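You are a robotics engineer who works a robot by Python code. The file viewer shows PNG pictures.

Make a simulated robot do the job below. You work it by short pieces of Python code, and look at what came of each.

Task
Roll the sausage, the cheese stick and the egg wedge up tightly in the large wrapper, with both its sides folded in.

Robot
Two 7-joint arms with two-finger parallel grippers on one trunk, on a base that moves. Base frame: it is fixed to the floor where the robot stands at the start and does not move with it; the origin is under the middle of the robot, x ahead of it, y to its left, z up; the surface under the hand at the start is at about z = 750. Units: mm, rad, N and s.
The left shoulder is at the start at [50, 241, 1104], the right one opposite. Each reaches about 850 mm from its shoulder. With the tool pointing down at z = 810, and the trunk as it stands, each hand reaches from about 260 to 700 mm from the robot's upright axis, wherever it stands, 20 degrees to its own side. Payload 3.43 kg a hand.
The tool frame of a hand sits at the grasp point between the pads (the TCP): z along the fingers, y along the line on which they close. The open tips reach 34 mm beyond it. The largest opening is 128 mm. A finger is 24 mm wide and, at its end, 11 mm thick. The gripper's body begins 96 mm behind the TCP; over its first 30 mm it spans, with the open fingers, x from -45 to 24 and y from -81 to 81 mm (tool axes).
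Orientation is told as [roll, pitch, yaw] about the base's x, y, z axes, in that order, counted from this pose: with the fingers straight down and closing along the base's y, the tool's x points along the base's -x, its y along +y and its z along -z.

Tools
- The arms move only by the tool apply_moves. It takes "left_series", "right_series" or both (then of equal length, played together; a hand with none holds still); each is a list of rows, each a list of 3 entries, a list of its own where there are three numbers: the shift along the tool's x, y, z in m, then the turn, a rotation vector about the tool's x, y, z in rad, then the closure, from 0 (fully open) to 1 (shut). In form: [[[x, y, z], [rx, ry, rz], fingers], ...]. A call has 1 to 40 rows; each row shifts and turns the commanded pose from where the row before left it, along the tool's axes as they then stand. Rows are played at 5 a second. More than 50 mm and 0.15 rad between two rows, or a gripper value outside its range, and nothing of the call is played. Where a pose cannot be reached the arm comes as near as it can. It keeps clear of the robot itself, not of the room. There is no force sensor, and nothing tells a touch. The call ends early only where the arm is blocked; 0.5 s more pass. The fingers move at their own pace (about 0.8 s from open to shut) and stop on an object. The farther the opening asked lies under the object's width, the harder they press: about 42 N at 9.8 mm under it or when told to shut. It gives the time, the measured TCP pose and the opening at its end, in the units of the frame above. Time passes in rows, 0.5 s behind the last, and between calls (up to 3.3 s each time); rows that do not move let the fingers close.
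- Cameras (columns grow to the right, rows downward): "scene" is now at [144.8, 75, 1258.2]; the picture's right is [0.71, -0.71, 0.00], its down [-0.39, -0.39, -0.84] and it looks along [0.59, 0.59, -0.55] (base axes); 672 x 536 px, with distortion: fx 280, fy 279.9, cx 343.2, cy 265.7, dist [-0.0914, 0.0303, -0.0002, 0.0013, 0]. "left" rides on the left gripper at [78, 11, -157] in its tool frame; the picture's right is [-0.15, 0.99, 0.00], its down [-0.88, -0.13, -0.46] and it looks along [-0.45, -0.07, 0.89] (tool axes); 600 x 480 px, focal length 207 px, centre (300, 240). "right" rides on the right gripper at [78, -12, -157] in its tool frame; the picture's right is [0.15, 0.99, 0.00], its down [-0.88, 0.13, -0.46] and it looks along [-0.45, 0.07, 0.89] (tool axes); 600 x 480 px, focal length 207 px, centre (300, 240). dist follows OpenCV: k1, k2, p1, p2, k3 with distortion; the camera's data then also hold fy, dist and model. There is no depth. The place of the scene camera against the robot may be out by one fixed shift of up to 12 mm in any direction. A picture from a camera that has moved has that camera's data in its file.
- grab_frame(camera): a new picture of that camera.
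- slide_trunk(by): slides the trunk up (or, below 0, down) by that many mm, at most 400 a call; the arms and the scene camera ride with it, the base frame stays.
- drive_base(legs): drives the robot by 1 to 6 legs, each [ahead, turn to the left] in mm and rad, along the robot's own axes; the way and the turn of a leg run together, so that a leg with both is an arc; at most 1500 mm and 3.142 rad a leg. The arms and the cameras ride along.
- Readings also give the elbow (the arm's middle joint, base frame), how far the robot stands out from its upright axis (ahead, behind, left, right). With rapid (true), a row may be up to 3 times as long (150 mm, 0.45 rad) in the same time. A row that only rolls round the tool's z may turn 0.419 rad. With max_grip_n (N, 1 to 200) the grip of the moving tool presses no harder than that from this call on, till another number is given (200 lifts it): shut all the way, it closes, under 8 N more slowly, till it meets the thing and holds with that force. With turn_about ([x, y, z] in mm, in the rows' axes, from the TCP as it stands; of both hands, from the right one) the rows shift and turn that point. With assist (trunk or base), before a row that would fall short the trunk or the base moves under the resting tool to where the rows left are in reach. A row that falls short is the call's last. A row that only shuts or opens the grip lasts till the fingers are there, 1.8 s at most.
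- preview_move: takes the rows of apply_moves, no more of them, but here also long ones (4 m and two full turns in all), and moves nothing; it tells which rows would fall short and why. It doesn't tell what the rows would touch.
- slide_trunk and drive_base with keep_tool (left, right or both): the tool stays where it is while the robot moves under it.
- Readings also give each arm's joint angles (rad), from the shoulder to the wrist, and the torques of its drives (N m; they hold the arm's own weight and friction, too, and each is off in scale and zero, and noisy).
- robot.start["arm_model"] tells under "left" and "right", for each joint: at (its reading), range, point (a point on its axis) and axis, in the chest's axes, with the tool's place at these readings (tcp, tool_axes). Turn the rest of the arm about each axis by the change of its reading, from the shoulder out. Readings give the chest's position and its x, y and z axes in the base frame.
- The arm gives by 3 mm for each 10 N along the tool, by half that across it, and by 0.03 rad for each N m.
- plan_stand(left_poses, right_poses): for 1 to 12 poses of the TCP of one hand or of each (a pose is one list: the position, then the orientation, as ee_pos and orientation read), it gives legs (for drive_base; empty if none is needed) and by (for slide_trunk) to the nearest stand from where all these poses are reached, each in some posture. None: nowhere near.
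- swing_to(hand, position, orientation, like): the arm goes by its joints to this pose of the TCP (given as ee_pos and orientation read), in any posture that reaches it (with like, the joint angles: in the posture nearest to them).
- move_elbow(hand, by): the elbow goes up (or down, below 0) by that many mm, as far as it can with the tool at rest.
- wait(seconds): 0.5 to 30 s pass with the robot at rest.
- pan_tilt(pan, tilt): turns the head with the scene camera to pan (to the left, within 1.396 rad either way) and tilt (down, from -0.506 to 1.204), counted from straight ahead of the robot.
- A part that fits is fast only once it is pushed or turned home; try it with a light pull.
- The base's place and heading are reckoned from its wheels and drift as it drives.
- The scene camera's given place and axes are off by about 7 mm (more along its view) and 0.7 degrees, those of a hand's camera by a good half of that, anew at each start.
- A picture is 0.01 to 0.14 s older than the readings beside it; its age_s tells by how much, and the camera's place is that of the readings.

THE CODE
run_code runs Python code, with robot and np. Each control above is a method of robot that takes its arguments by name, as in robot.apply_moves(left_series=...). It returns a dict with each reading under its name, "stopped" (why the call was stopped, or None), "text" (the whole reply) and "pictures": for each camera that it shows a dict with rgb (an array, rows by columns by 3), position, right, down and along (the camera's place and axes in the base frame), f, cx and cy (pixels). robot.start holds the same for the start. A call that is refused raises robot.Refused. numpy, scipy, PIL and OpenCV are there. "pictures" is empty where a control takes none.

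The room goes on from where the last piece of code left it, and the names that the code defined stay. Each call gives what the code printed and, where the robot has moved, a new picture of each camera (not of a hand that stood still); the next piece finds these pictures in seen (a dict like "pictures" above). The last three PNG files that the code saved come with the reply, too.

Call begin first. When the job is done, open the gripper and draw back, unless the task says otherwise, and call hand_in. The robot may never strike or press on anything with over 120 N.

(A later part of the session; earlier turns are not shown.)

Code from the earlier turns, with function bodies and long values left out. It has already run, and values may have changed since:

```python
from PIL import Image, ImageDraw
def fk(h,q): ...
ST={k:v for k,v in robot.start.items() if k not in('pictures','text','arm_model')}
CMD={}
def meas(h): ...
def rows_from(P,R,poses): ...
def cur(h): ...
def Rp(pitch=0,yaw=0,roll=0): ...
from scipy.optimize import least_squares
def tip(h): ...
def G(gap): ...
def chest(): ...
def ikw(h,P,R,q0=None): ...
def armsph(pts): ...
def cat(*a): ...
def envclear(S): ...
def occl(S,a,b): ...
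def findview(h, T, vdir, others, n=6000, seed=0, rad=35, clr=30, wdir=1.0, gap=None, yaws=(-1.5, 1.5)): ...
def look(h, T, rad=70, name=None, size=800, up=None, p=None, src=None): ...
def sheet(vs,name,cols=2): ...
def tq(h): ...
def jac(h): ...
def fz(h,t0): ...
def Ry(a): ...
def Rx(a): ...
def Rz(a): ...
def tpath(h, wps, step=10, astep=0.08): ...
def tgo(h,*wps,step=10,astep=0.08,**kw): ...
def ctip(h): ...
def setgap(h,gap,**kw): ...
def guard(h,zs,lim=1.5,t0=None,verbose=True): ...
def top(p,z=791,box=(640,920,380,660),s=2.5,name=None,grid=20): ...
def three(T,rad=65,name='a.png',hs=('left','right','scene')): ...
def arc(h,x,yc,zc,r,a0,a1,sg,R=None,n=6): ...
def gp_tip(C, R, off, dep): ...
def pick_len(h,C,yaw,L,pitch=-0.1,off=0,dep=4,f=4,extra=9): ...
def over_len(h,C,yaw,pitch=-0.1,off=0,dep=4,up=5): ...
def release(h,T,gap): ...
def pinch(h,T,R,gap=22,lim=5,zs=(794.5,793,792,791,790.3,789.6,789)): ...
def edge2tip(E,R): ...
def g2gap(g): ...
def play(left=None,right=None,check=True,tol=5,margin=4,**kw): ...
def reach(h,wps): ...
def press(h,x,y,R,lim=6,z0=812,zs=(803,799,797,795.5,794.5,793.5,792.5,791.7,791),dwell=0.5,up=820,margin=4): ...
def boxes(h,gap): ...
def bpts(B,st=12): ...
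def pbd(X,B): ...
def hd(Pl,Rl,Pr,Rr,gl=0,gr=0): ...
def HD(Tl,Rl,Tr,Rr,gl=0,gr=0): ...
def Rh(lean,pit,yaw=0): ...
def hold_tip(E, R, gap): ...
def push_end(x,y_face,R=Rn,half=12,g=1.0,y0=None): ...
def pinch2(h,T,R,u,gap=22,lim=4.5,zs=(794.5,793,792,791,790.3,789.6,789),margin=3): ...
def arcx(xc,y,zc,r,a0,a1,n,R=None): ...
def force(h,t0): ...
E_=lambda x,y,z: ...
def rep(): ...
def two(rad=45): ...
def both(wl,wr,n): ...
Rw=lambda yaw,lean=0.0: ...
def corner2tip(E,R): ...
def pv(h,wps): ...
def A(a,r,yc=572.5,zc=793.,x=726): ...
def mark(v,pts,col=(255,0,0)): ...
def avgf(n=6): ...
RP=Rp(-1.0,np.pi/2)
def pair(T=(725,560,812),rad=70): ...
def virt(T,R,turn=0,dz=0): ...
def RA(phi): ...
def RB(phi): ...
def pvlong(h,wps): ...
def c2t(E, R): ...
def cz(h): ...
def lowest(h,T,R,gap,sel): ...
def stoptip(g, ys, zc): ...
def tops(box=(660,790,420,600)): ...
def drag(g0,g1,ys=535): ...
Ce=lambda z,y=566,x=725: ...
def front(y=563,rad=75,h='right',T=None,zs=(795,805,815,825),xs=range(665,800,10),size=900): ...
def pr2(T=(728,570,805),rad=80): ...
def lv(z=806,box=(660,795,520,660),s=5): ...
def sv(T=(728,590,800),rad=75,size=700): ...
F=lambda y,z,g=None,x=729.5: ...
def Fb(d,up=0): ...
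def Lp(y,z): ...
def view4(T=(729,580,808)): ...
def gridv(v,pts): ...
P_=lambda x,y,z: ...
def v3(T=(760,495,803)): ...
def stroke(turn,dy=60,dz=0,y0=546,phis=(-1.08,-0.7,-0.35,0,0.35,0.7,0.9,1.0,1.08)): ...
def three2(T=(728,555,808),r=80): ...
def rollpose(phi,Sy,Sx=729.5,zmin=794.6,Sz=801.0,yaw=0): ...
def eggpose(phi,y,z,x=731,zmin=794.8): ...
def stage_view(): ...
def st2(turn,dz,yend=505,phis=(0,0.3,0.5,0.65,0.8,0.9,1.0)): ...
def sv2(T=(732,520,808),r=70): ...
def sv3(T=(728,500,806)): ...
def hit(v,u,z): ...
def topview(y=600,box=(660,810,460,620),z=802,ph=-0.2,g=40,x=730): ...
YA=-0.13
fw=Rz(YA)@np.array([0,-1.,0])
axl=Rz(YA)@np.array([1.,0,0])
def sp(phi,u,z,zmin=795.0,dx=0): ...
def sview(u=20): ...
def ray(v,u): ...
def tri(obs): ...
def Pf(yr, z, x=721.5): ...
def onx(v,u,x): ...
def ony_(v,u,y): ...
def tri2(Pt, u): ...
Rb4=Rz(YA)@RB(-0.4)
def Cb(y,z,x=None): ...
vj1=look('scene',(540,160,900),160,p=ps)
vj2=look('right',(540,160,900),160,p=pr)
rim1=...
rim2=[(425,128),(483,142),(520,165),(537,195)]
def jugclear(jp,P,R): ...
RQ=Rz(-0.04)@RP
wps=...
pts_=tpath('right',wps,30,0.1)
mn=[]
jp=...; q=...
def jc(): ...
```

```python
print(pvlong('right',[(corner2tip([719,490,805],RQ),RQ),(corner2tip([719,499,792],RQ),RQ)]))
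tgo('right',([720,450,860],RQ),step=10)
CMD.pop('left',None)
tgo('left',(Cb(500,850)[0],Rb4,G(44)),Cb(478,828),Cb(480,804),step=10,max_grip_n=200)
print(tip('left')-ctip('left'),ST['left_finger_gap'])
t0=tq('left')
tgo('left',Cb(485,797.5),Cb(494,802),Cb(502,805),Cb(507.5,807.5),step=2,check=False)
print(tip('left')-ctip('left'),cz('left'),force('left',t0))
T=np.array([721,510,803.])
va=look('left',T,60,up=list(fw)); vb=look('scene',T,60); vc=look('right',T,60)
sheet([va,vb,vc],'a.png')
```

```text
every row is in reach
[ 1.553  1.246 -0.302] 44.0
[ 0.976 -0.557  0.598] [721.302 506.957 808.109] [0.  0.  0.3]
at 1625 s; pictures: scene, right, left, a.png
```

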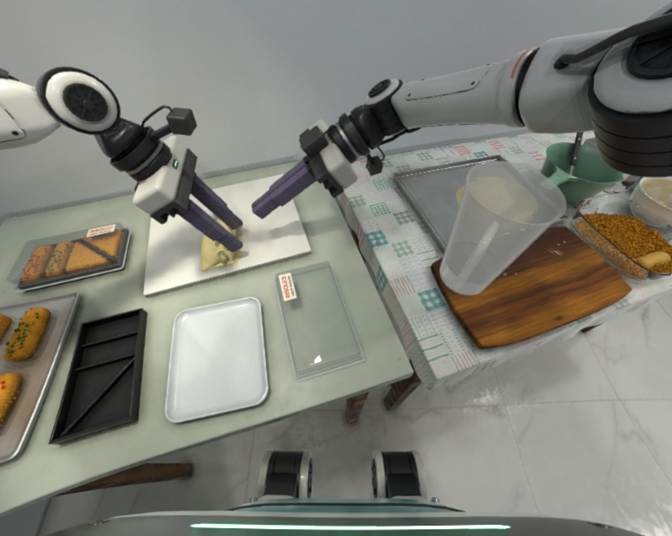

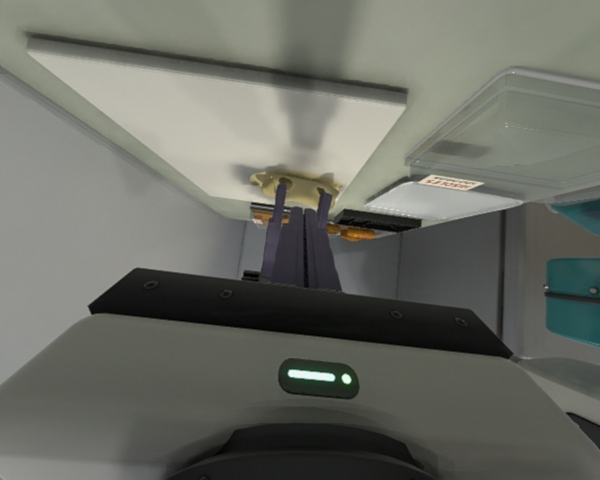

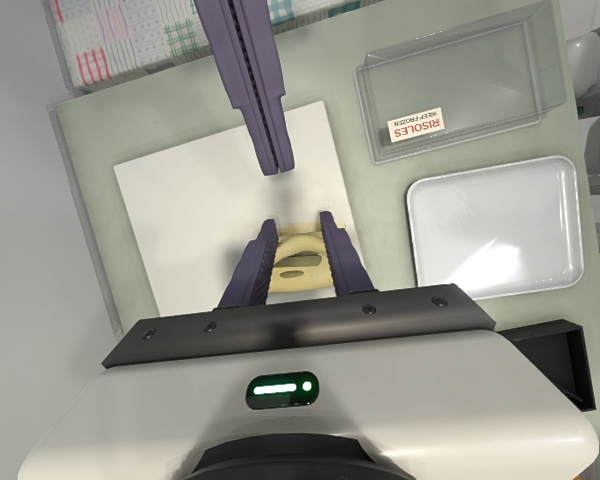

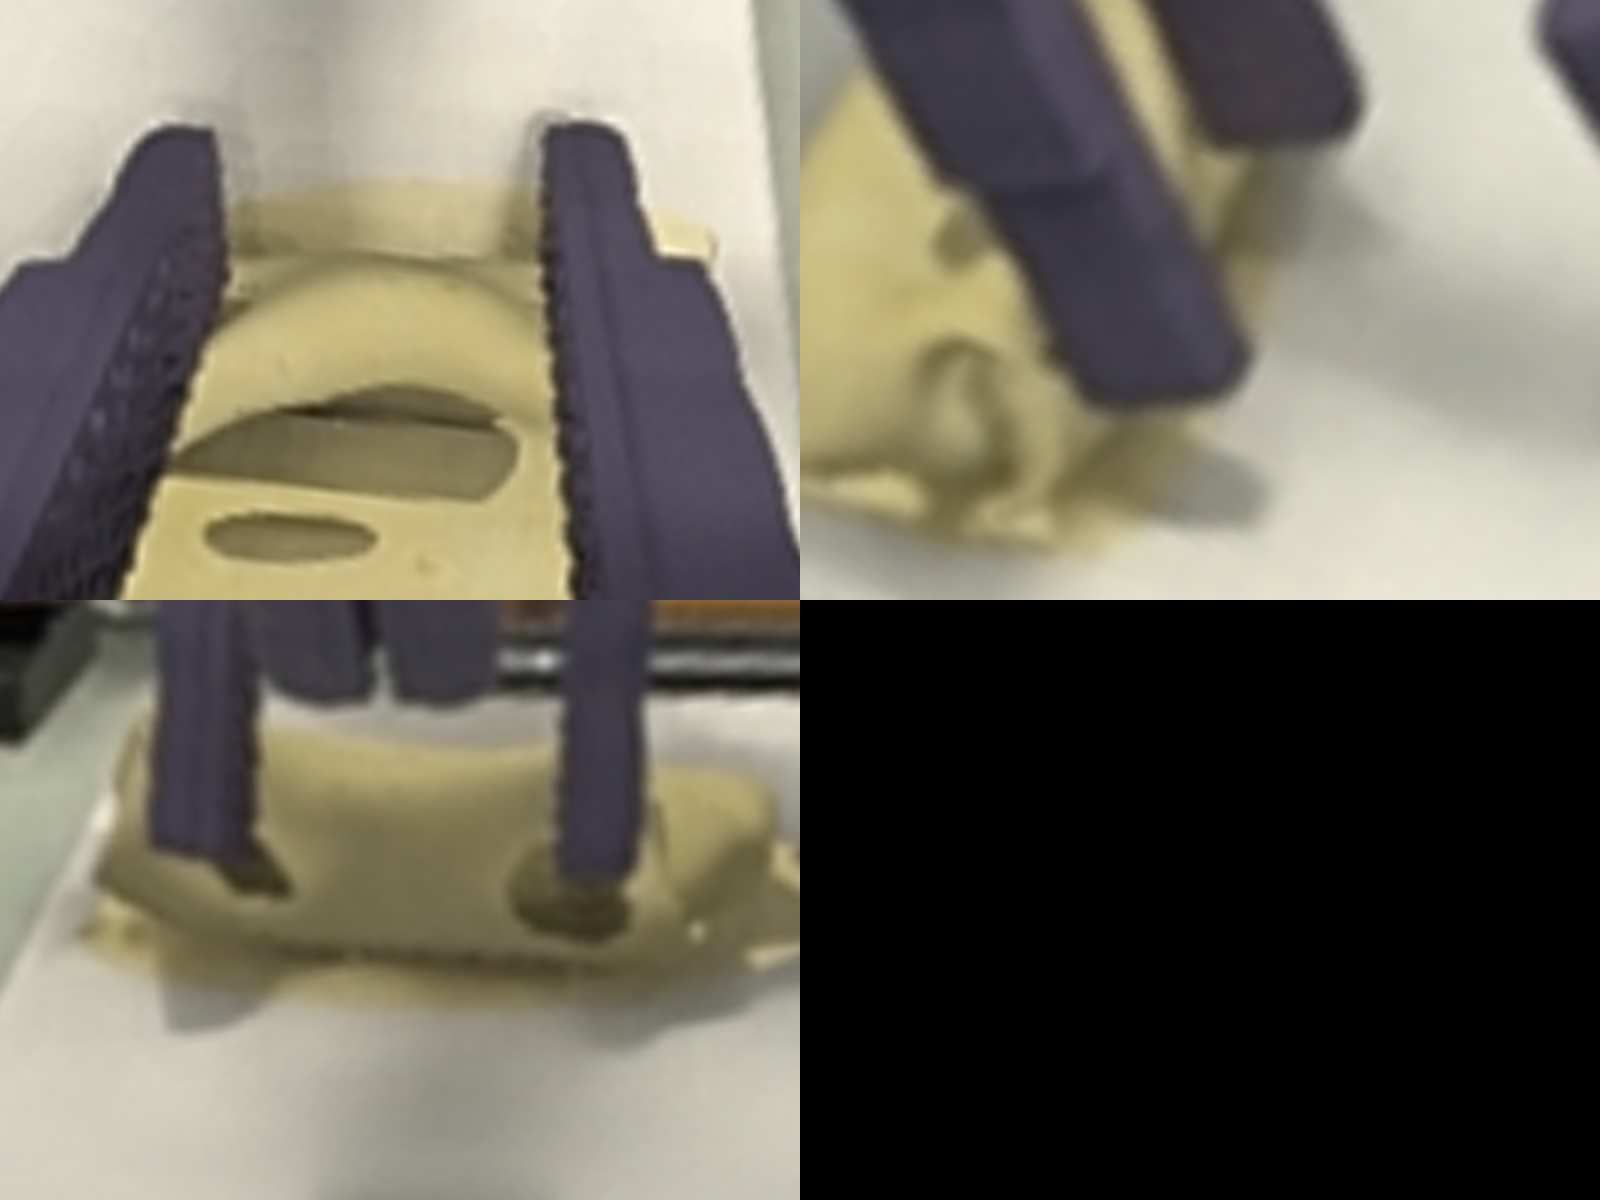

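```python
tgo('left',Cb(511,810.5),Cb(515.5,812.5),Cb(520,813.8),step=2,check=False)
print(tip('left')-ctip('left'),cz('left'),force('left',t0))
Q_=lambda x,y,z:(corner2tip([x,y,z],RQ),RQ)
tgo('right',Q_(718,470,825),Q_(718.5,488,803),step=6)
print(cz('right'),tip('right')-ctip('right'),jc())
T=np.array([721,508,803.])
va=look('left',T,60,up=list(fw)); vb=look('scene',T,60); vc=look('right',T,60)
sheet([va,vb,vc],'a.png')
```

```text
[ 1.81  -0.997 -0.189] [723.794 519.009 813.611] [ 0.1 -0.5 -1. ]
[717.544 487.772 801.777] [-0.92 -0.25 -1.21] ((22, 81), array([ 449.,  185., 1087.]), array([708., 265., 958.]))
at 1630 s; pictures: scene, right, left, a.png
```

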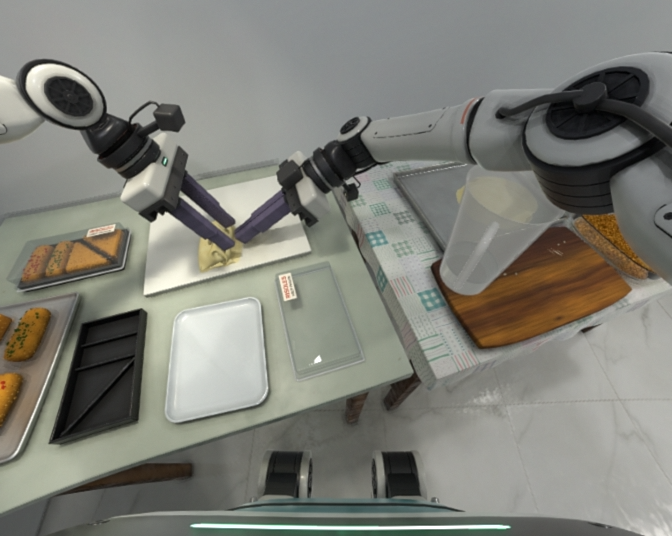

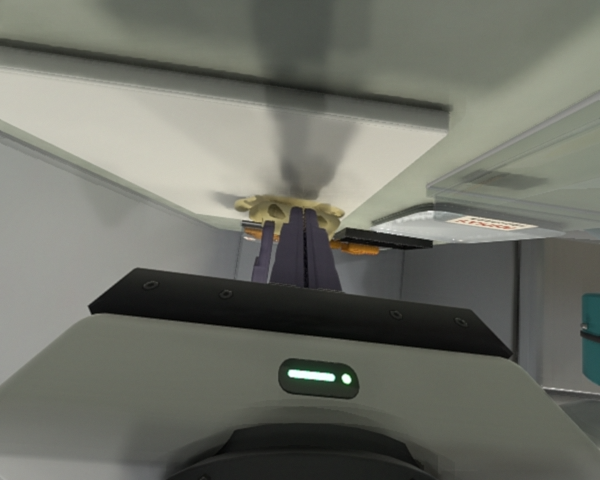

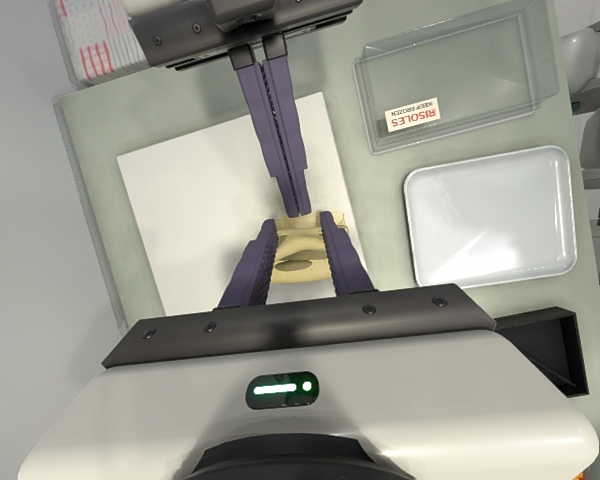

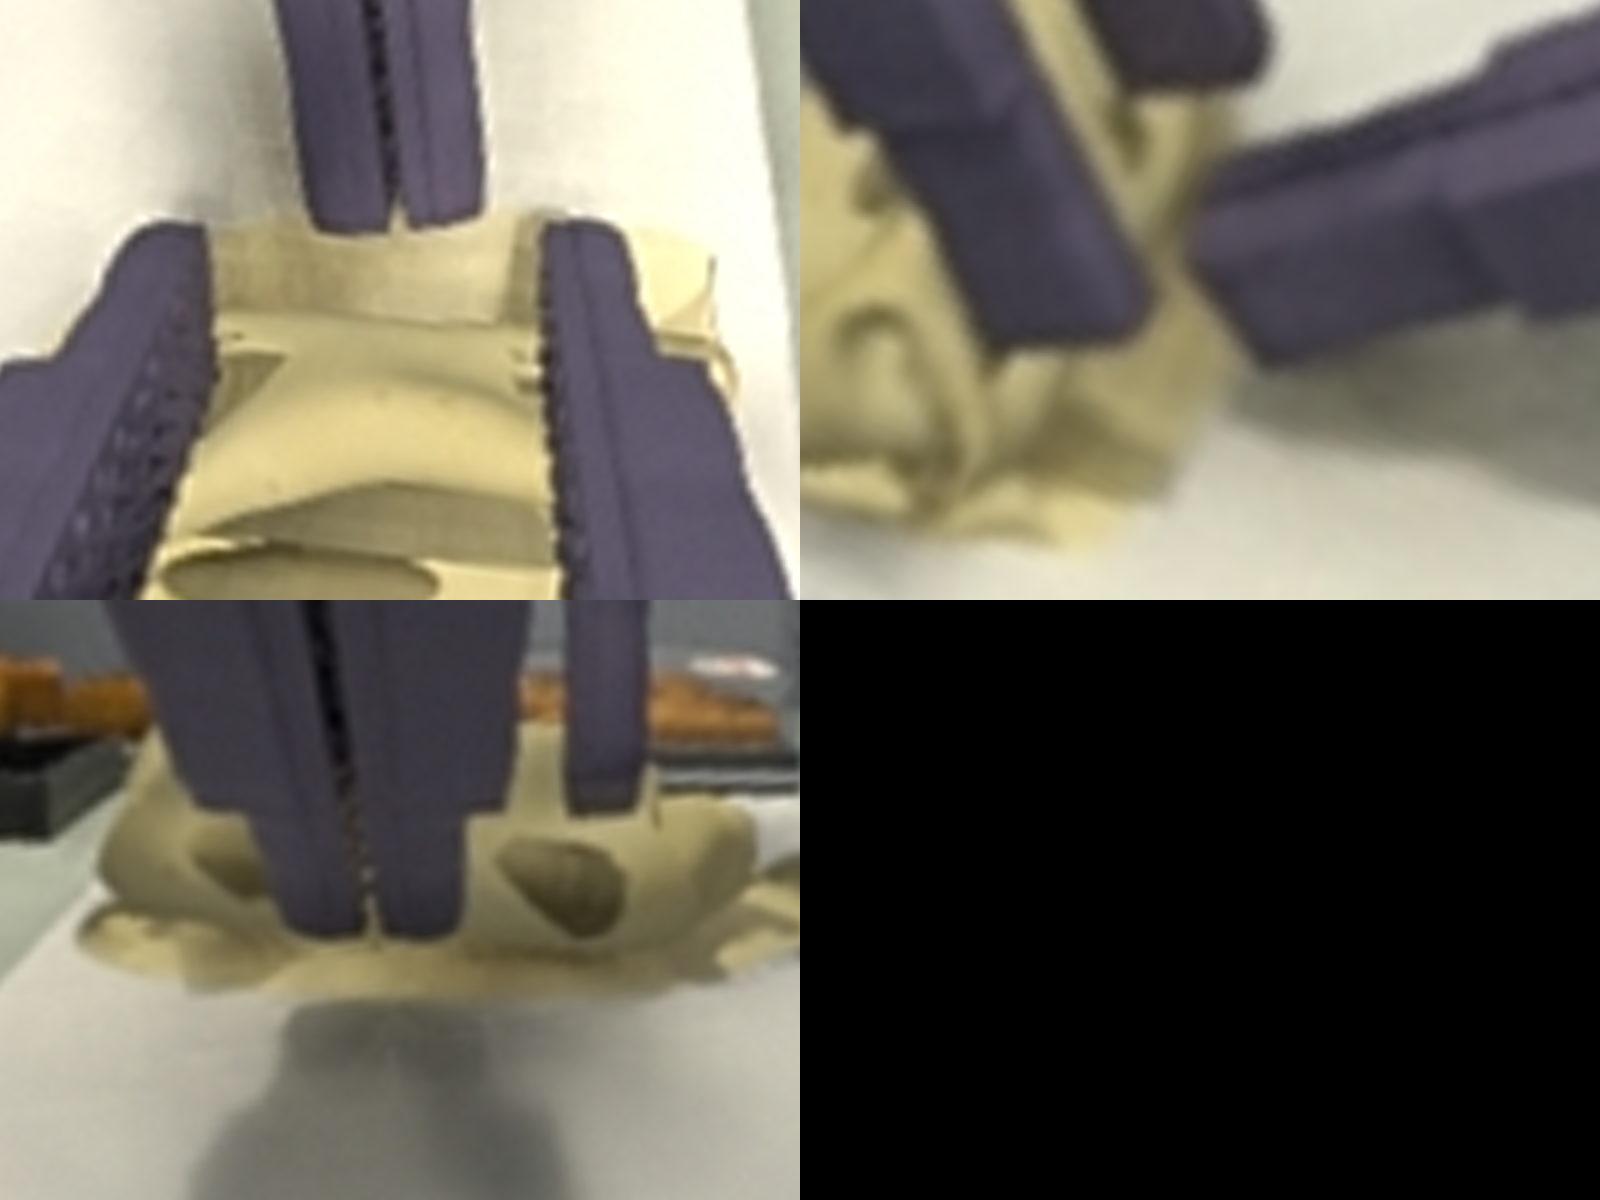

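```python
print('tail edge',[hit(va,u,793.2) for u in [(230,222),(290,213),(510,209),(640,226),(715,250)]])
print('wall front',[hit(va,u,803) for u in [(230,312),(390,320),(520,324)]])
P,R=meas('right'); up_=tip('right')-12*R[:,0]; print('right upper corner',up_,'seen',hit(va,(397,230),up_[2]))
print('scene tail edge',[hit(vb,u,793.2) for u in [(370,480),(425,390),(445,110)]],'finger low corner',hit(vb,(462,365),cz('right')[2]))
print('right cam tail edge',[hit(vc,u,793.2) for u in [(250,393),(380,402),(520,404)]])
```

```text
tail edge [array([746.4, 492.3, 793.2]), array([736.8, 492.1, 793.2]), array([702.6, 496.1, 793.2]), array([683. , 501.4, 793.2]), array([672. , 506.6, 793.2])]
wall front [array([746.7, 506.5, 803. ]), array([722.9, 510.8, 803. ]), array([703.7, 513.9, 803. ])]
right upper corner [718.136 500.685 821.998] seen [719.3 498.6 822. ]
scene tail edge [array([693.1, 507. , 793.2]), array([712.6, 502.5, 793.2]), array([774.6, 511. , 793.2])] finger low corner [710.6 496.6 801.8]
right cam tail edge [array([699.8, 492.5, 793.2]), array([718.2, 488.2, 793.2]), array([737.6, 487.3, 793.2])]
at 1630 s; pictures: none, as the robot has not moved
```

```python
tgo('right',Q_(720,501.5,799),step=4)
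print(cz('right'),tip('right')-ctip('right'),jc())
tR0=tq('right'); zt=ctip('right')[2]
guard('right',[zt-2,zt-4,zt-5,zt-6,zt-7,zt-8,zt-9],lim=4.0,t0=tR0)
print(cz('right'),tip('right')-ctip('right'),jc(),force('right',tR0))
T=np.array([721,508,803.])
va=look('left',T,60,up=list(fw)); vb=look('scene',T,60); vc=look('right',T,60)
sheet([va,vb,vc],'a.png')
```

```text
[719.044 501.272 798.677] [-0.92 -0.25 -0.31] ((28, 89), array([ 451.,  197., 1082.]), array([710., 280., 954.]))
guard [(807.0976518176948, 805.5, 0.1), (805.0976518176948, 804.0, 0.1), (804.0976518176948, 803.7, -0.0), (803.0976518176948, 803.5, 1.2), (802.0976518176948, 803.4, 3.4), (801.0976518176948, 803.4, 5.6)]
[718.618 501.711 793.288] [-1.347  0.138  2.333] ((23, 88), array([ 450.,  198., 1076.]), array([710., 278., 948.])) [ 0.1  1.1 -5.9]
at 1634 s; pictures: scene, right, a.png
```

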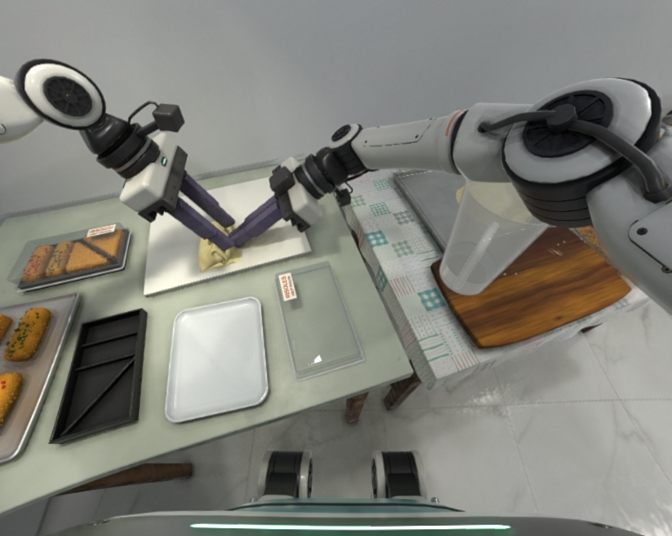

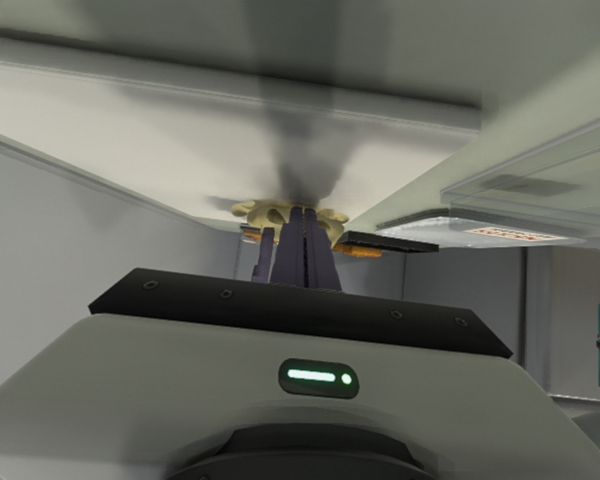

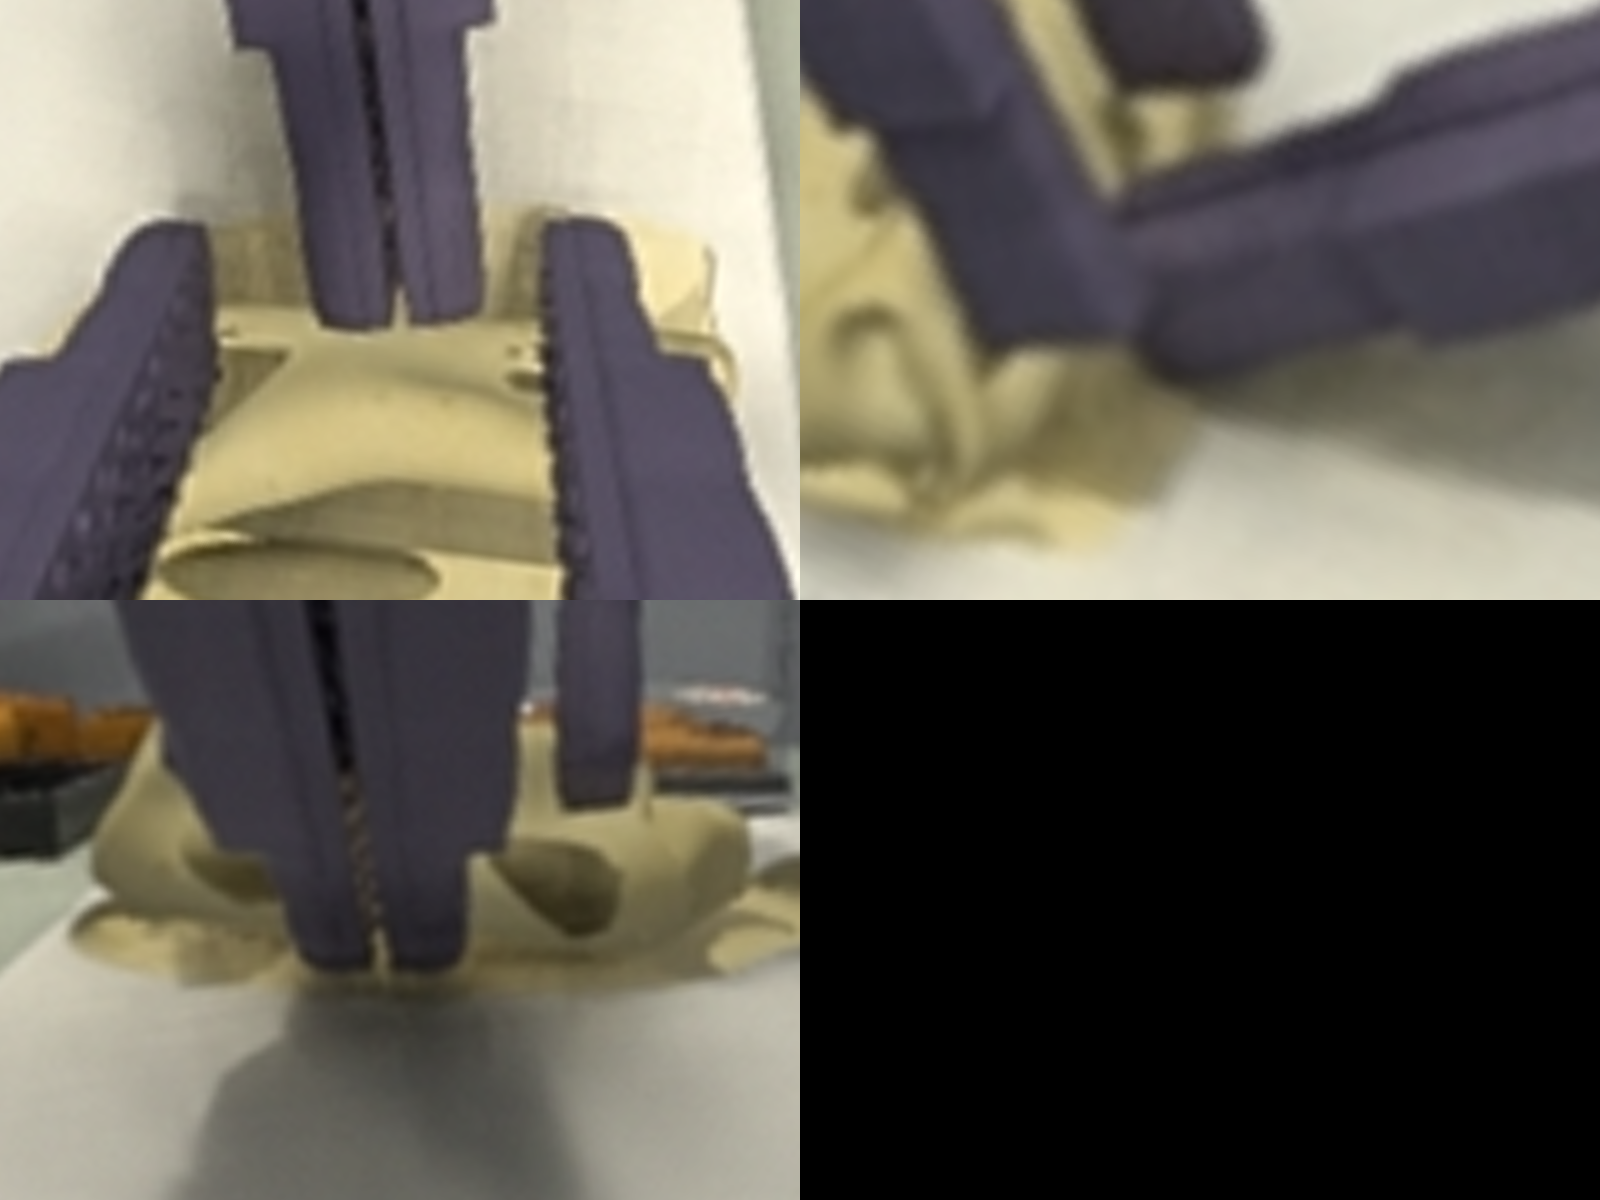

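```python
tgo('left',Cb(523,820),Cb(528,842),step=4,check=False)
CMD.pop('left')
pl=topview(600,(650,810,470,610),805)
print(cz('right'),force('right',tR0))
Image.fromarray(look('right',(720,515,803),70,size=1000)['rgb']).save('c.png')
```

```text
[ 719.447  558.725 1059.326]
[718.476 501.869 793.333] [-0.   0.4 -5.7]
at 1638 s; pictures: scene, left, b.png, a.png, c.png
```

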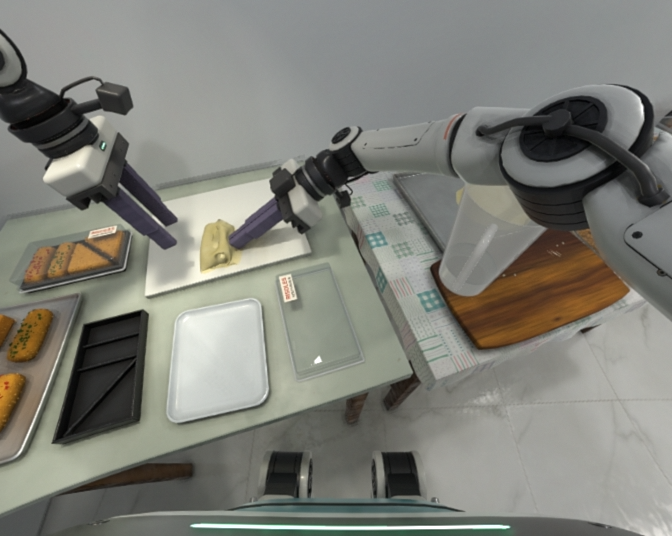

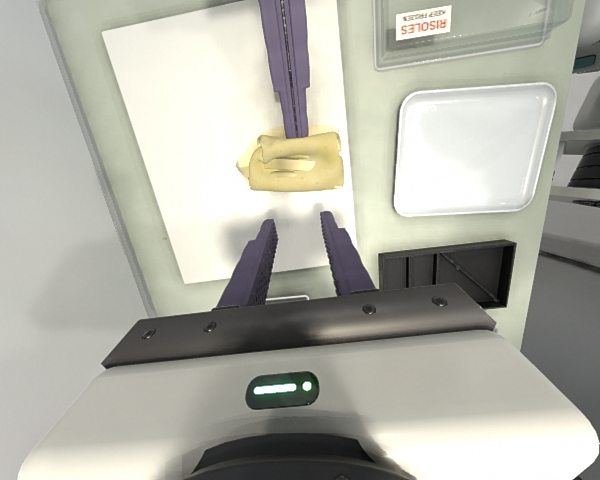

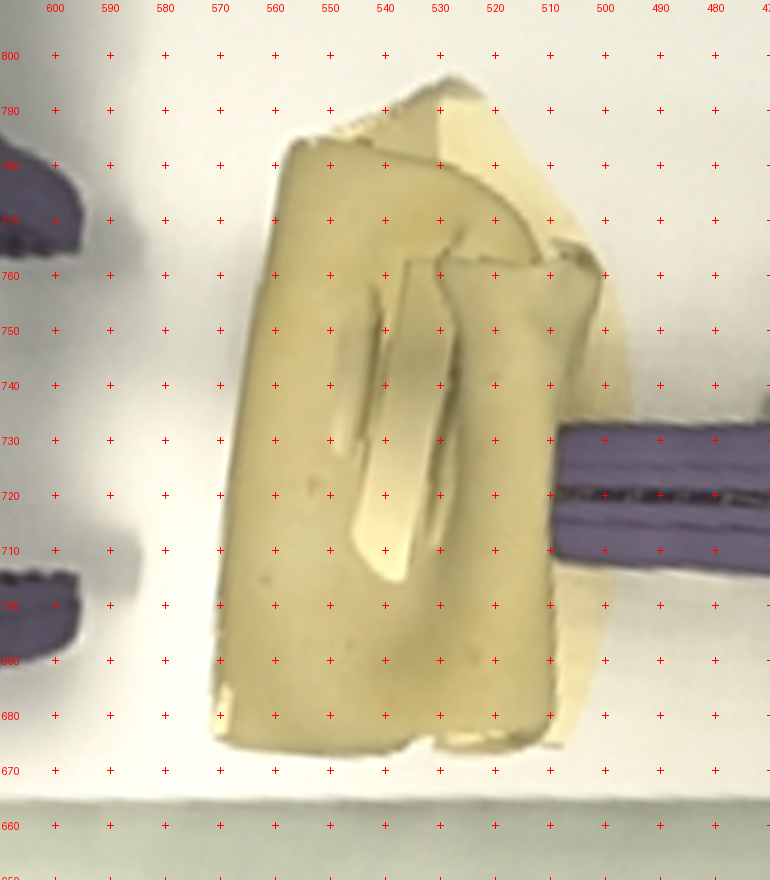

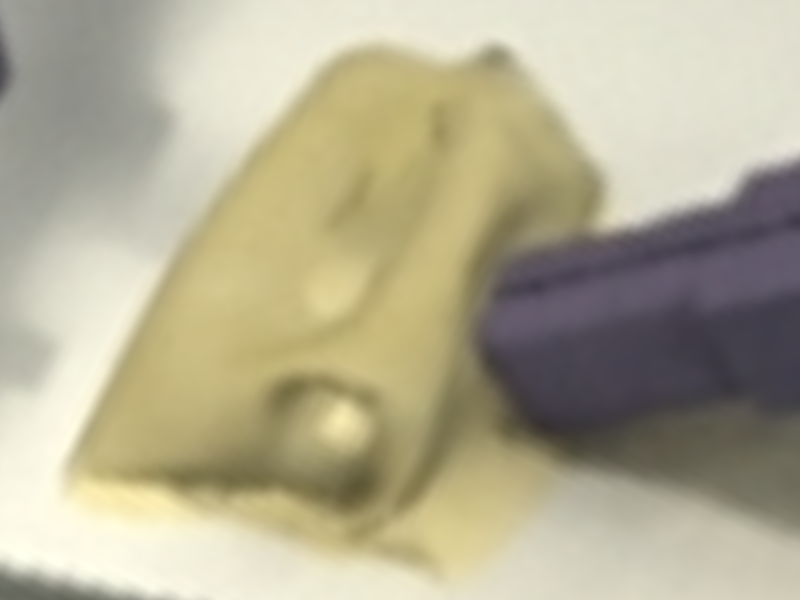

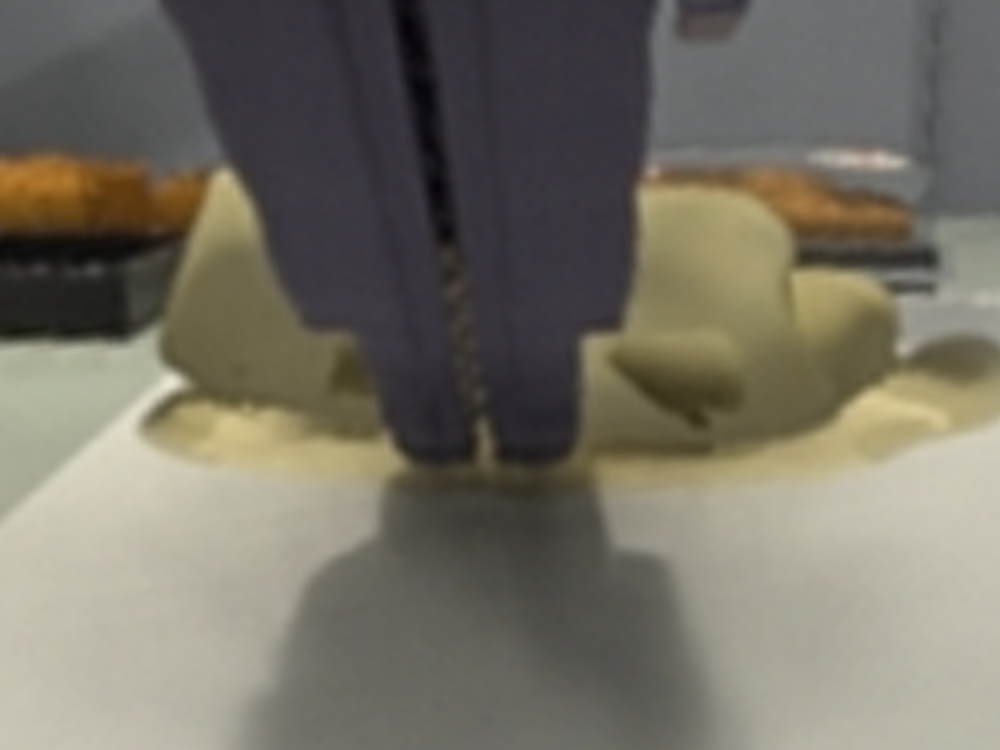

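```python
vs_=look('scene',(725,540,806),70); vr_=look('right',(720,515,803),70,size=1000)
print('near end bump',hit(vs_,(340,420),803.5),'(scene bias about +4,+8)')
print('far patch end',ony_(vr_,(745,385),510), 'patch top',ony_(vr_,(700,332),514))
PHG=-1.05; Rg=Rz(YA)@RB(PHG)
Gp=lambda x,y,z:(c2t([x,y,z],Rg),Rg)
print(Gp(723,519.5,797)[0])
print(pvlong('left',[([728,560,860],Rz(YA)@RB(-0.7)),Gp(723,522,835),Gp(723,519.5,797),Gp(740,570,798)]))
tgo('left',([728,565,862],Rz(YA)@RB(-0.7),G(126)),Gp(723,522,835),step=12,max_grip_n=200)
print(tip('left')-ctip('left'),cz('left'),ST['left_finger_gap'],cz('right'),force('right',tR0))
T=np.array([721,530,803.])
va=look('left',T,80,up=list(fw)); vb=look('scene',T,80); vc=look('right',T,80)
sheet([va,vb,vc],'a.png')
```

```text
near end bump [696.6 542.8 803.5] (scene bias about +4,+8)
far patch end [753.5 510.  802.7] patch top [747.7 514.  809.3]
[722.226 513.58  807.409]
every row is in reach
[ 0.82   0.226 -1.908] [723.779 522.189 833.068] 125.5 [718.521 501.967 793.333] [ 0.1  1.  -5.9]
at 1641 s; pictures: scene, left, a.png
```

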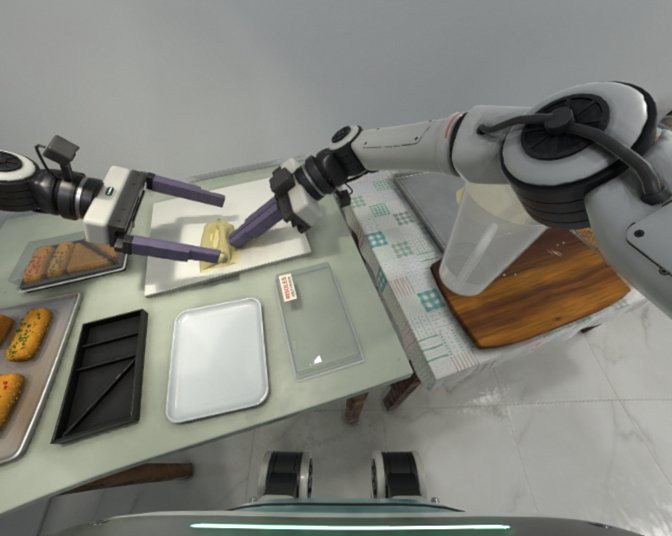

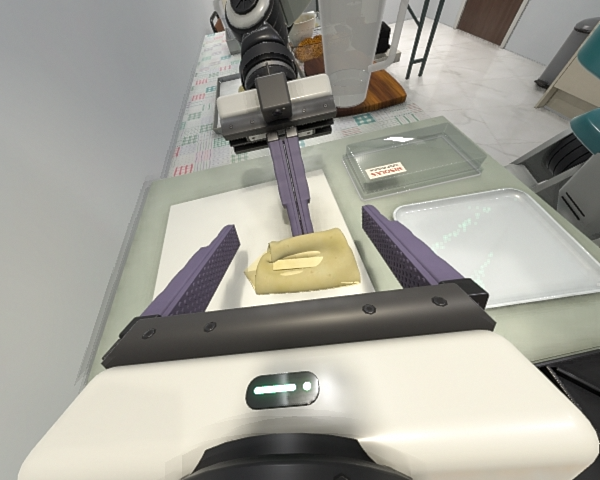

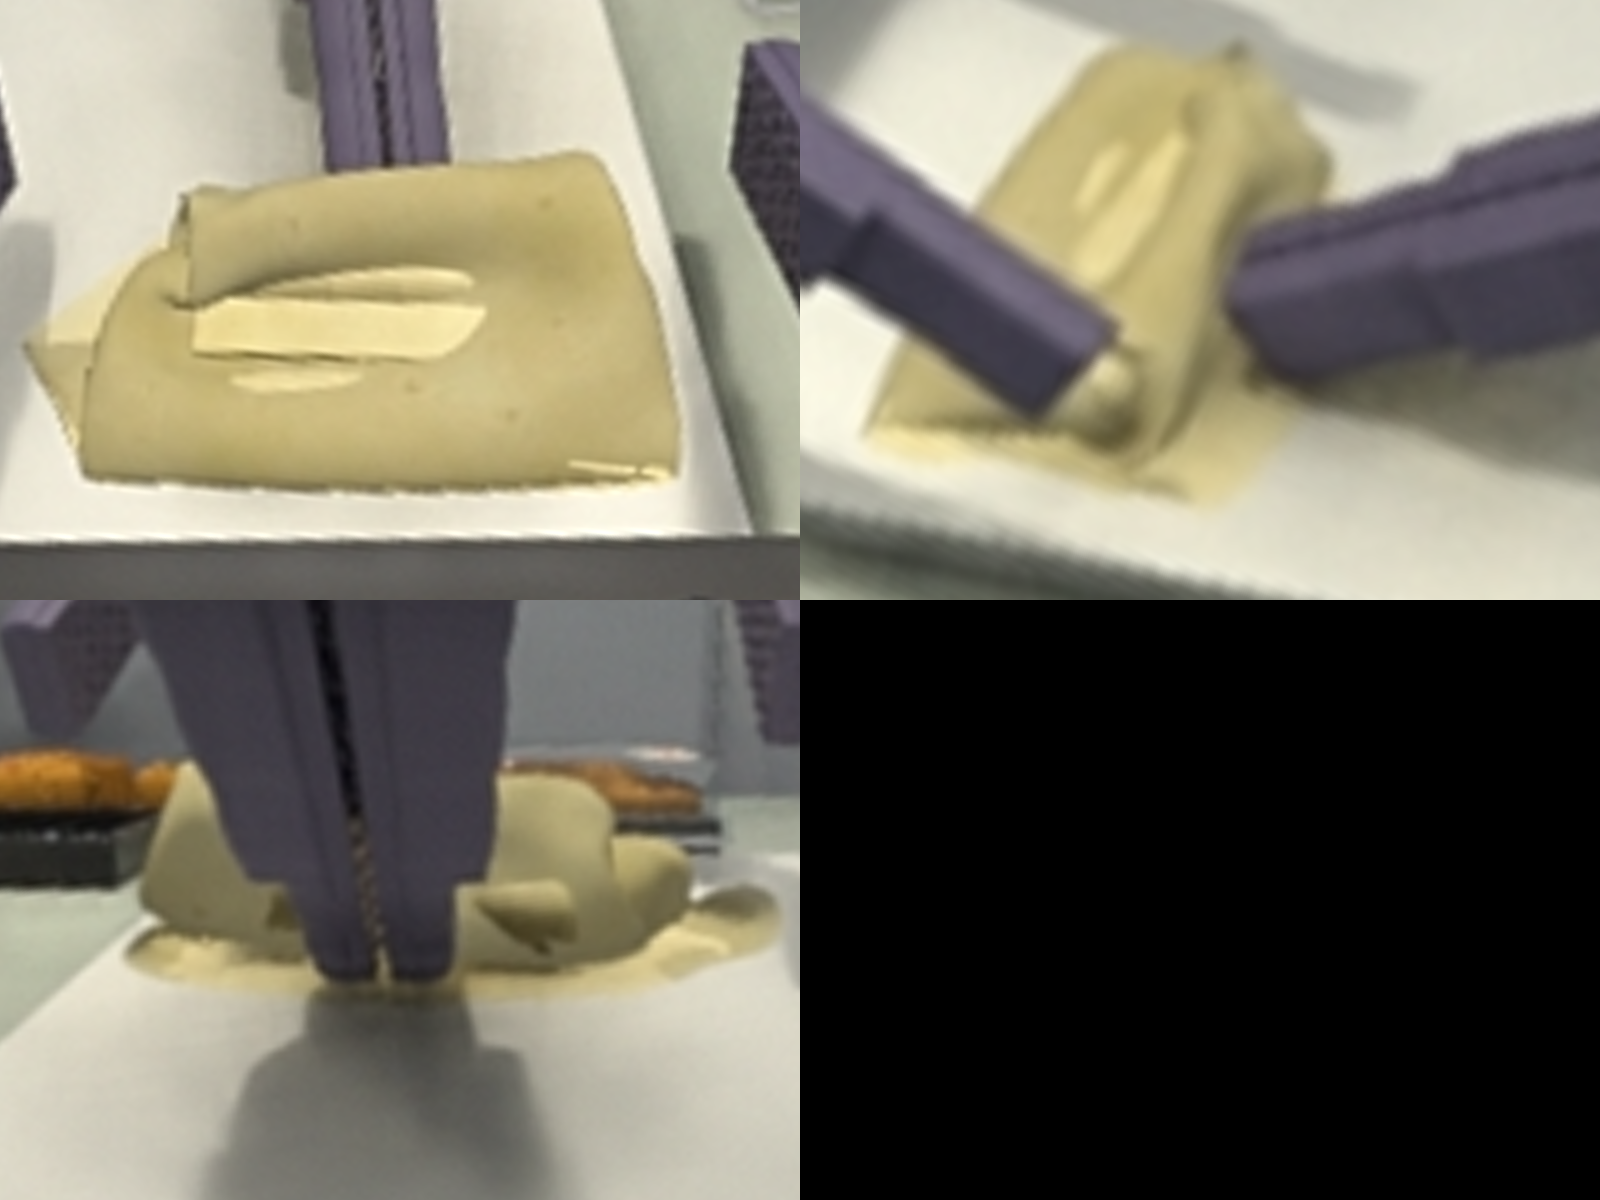

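```python
def tri3(Pt,v,u,C=None):
    o1=pl['position'] if C is None else C; d1=np.array(Pt,float)-o1; d1/=np.linalg.norm(d1)
    o2,d2=ray(v,u); d2=d2/np.linalg.norm(d2)
    A=np.zeros((3,3)); b=np.zeros(3)
    for o,d in [(o1,d1),(o2,d2)]:
        M=np.eye(3)-np.outer(d,d); A+=M; b+=M@o
    return np.round(np.linalg.solve(A,b),1)
print('sliver near end',tri3([710,531.5,805],va,(472,282)))
print('cheese far rear corner',tri3([763,536,805],va,(195,350)),'cheese near rear',tri3([712,546,805],va,(440,357)),'near front',tri3([704.5,537,805],va,(486,308)))
print('egg patch near end',tri3([727,548,805],va,(360,377)))
print('sliver rear edge',[hit(va,u,809) for u in [(470,287),(400,292),(330,294),(260,294)]])
print('sliver front edge',[hit(va,u,812) for u in [(460,272),(400,267),(330,272),(280,285)]])
tc=cz('left')-(62.75+11)*axl; print('true corner',tc,'seen',hit(vb,(235,418),tc[2]))
print('bump',[hit(vb,(308,378),z) for z in (803.5,806,808)])
Image.fromarray(look('scene',(690,535,805),35,size=800)['rgb']).save('a.png')
```

```text
sliver near end [708.6 532.4 811.2]
cheese far rear corner [762.6 536.  804.7] cheese near rear [713.7 546.  807.5] near front [704.8 537.3 808.6]
egg patch near end [728.9 548.  807.7]
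sliver rear edge [array([707.3, 532.4, 809. ]), array([721. , 531.5, 809. ]), array([734.6, 529.9, 809. ]), array([748.2, 527.9, 809. ])]
sliver front edge [array([709. , 530.5, 812. ]), array([720.4, 527.7, 812. ]), array([734. , 526.8, 812. ]), array([743.9, 528.2, 812. ])]
true corner [650.651 531.75  833.068] seen [655.6 543.9 833.1]
bump [array([695.3, 542. , 803.5]), array([693. , 541.3, 806. ]), array([691.2, 540.8, 808. ])]
at 1641 s; pictures: a.png
```

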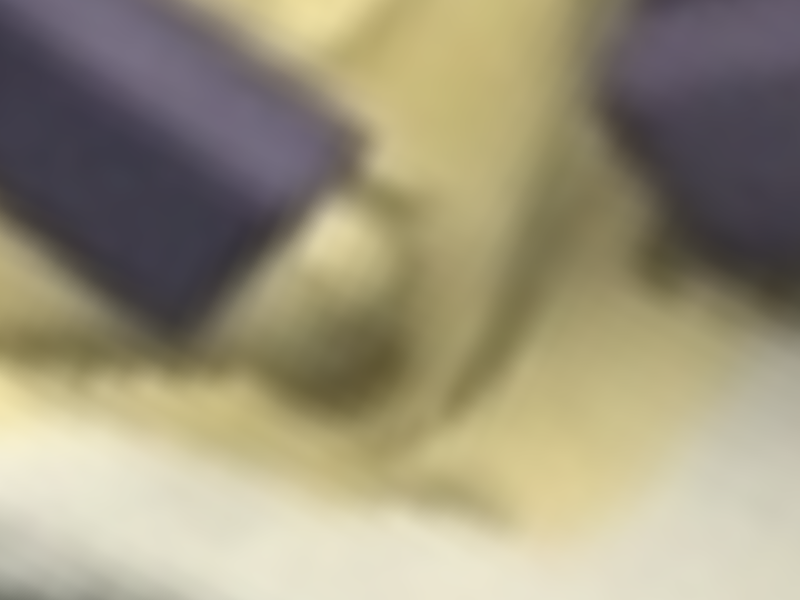

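```python
tgo('left',Gp(723,521,812),step=5,check=False)
e=cz('left')-np.array([723,521,812]); print(e)
tL0=tq('left')
tgo('left',Gp(723-e[0],521-e[1],798.5-e[2]),step=3,check=False)
print(cz('left'),force('left',tL0))
T=np.array([721,530,803.])
va=look('left',T,80,up=list(fw)); vb=look('scene',T,80); vc=look('right',T,80)
sheet([va,vb,vc],'a.png')
```

```text
[-0.282 -0.748 -1.178]
[723.018 522.952 799.022] [-0.5  0.8  0. ]
at 1644 s; pictures: scene, left, a.png
```

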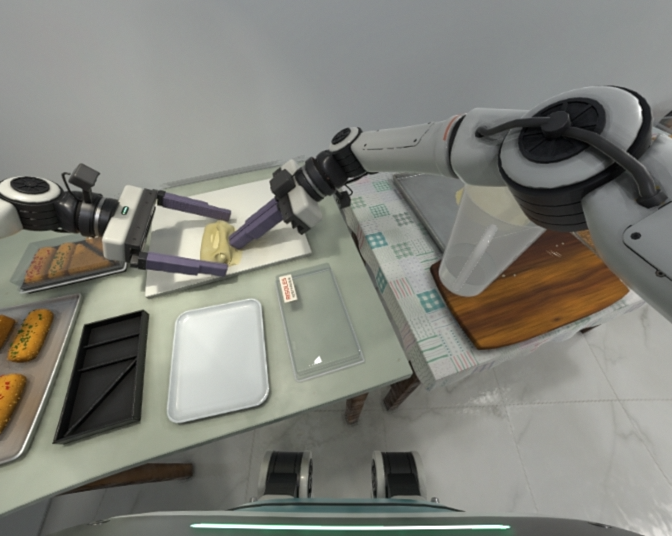

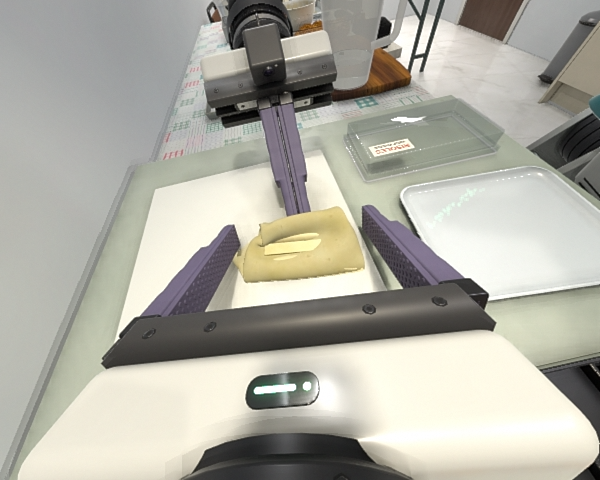

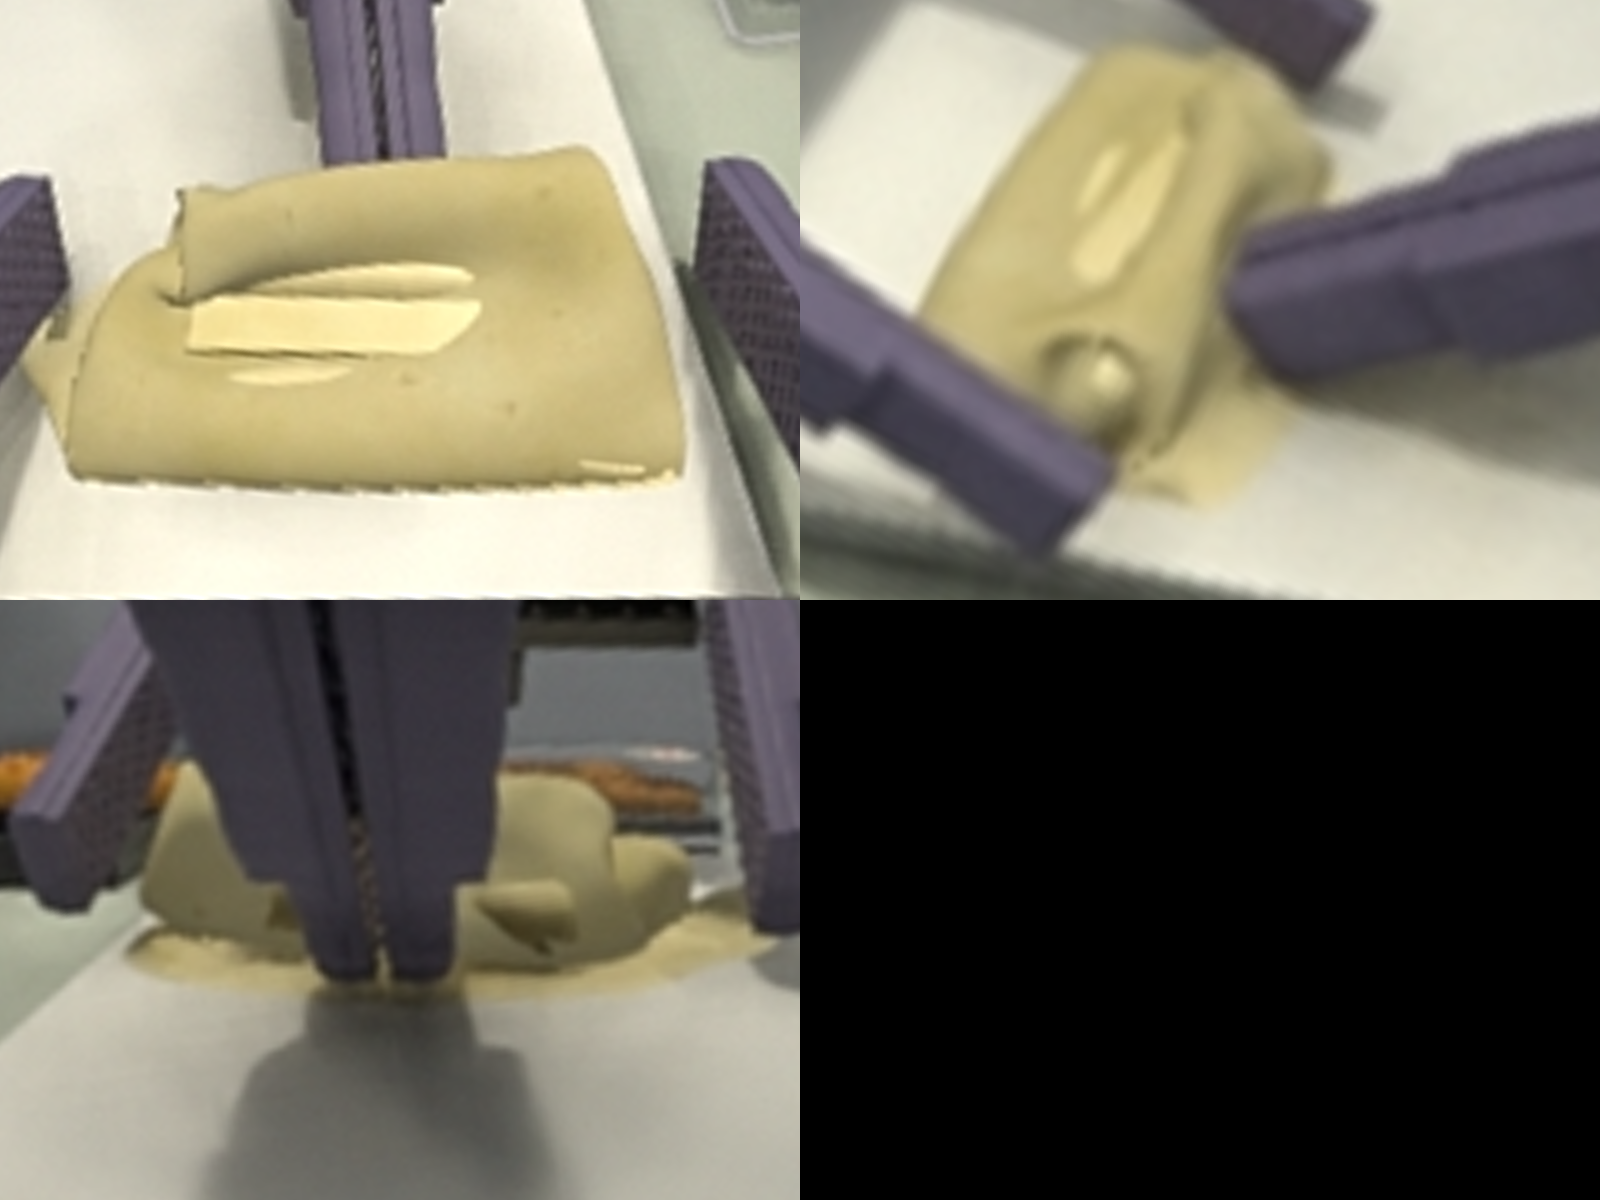

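```python
c0=cz('left'); Tc_=ctip('left')+np.array([722.5,521.3,797.8])-c0
tgo('left',(Tc_,Rg),step=2,check=False)
for gp_ in (112,102,92):
    P,R=cur('left'); play(left=[(P,R,G(gp_))],check=False,max_grip_n=8)
print(cz('left'),ST['left_finger_gap'],force('left',tL0),cz('right'),force('right',tR0))
T=np.array([721,530,803.])
va=look('left',T,80,up=list(fw)); vb=look('scene',T,80); vc=look('right',T,80)
sheet([va,vb,vc],'a.png')
```

```text
[722.41 520.71 797.85] 90.2 [-0.2  1.1  0.7] [718.476 502.069 793.333] [-1.1  0.4 -5.2]
at 1653 s; pictures: scene, left, a.png
```

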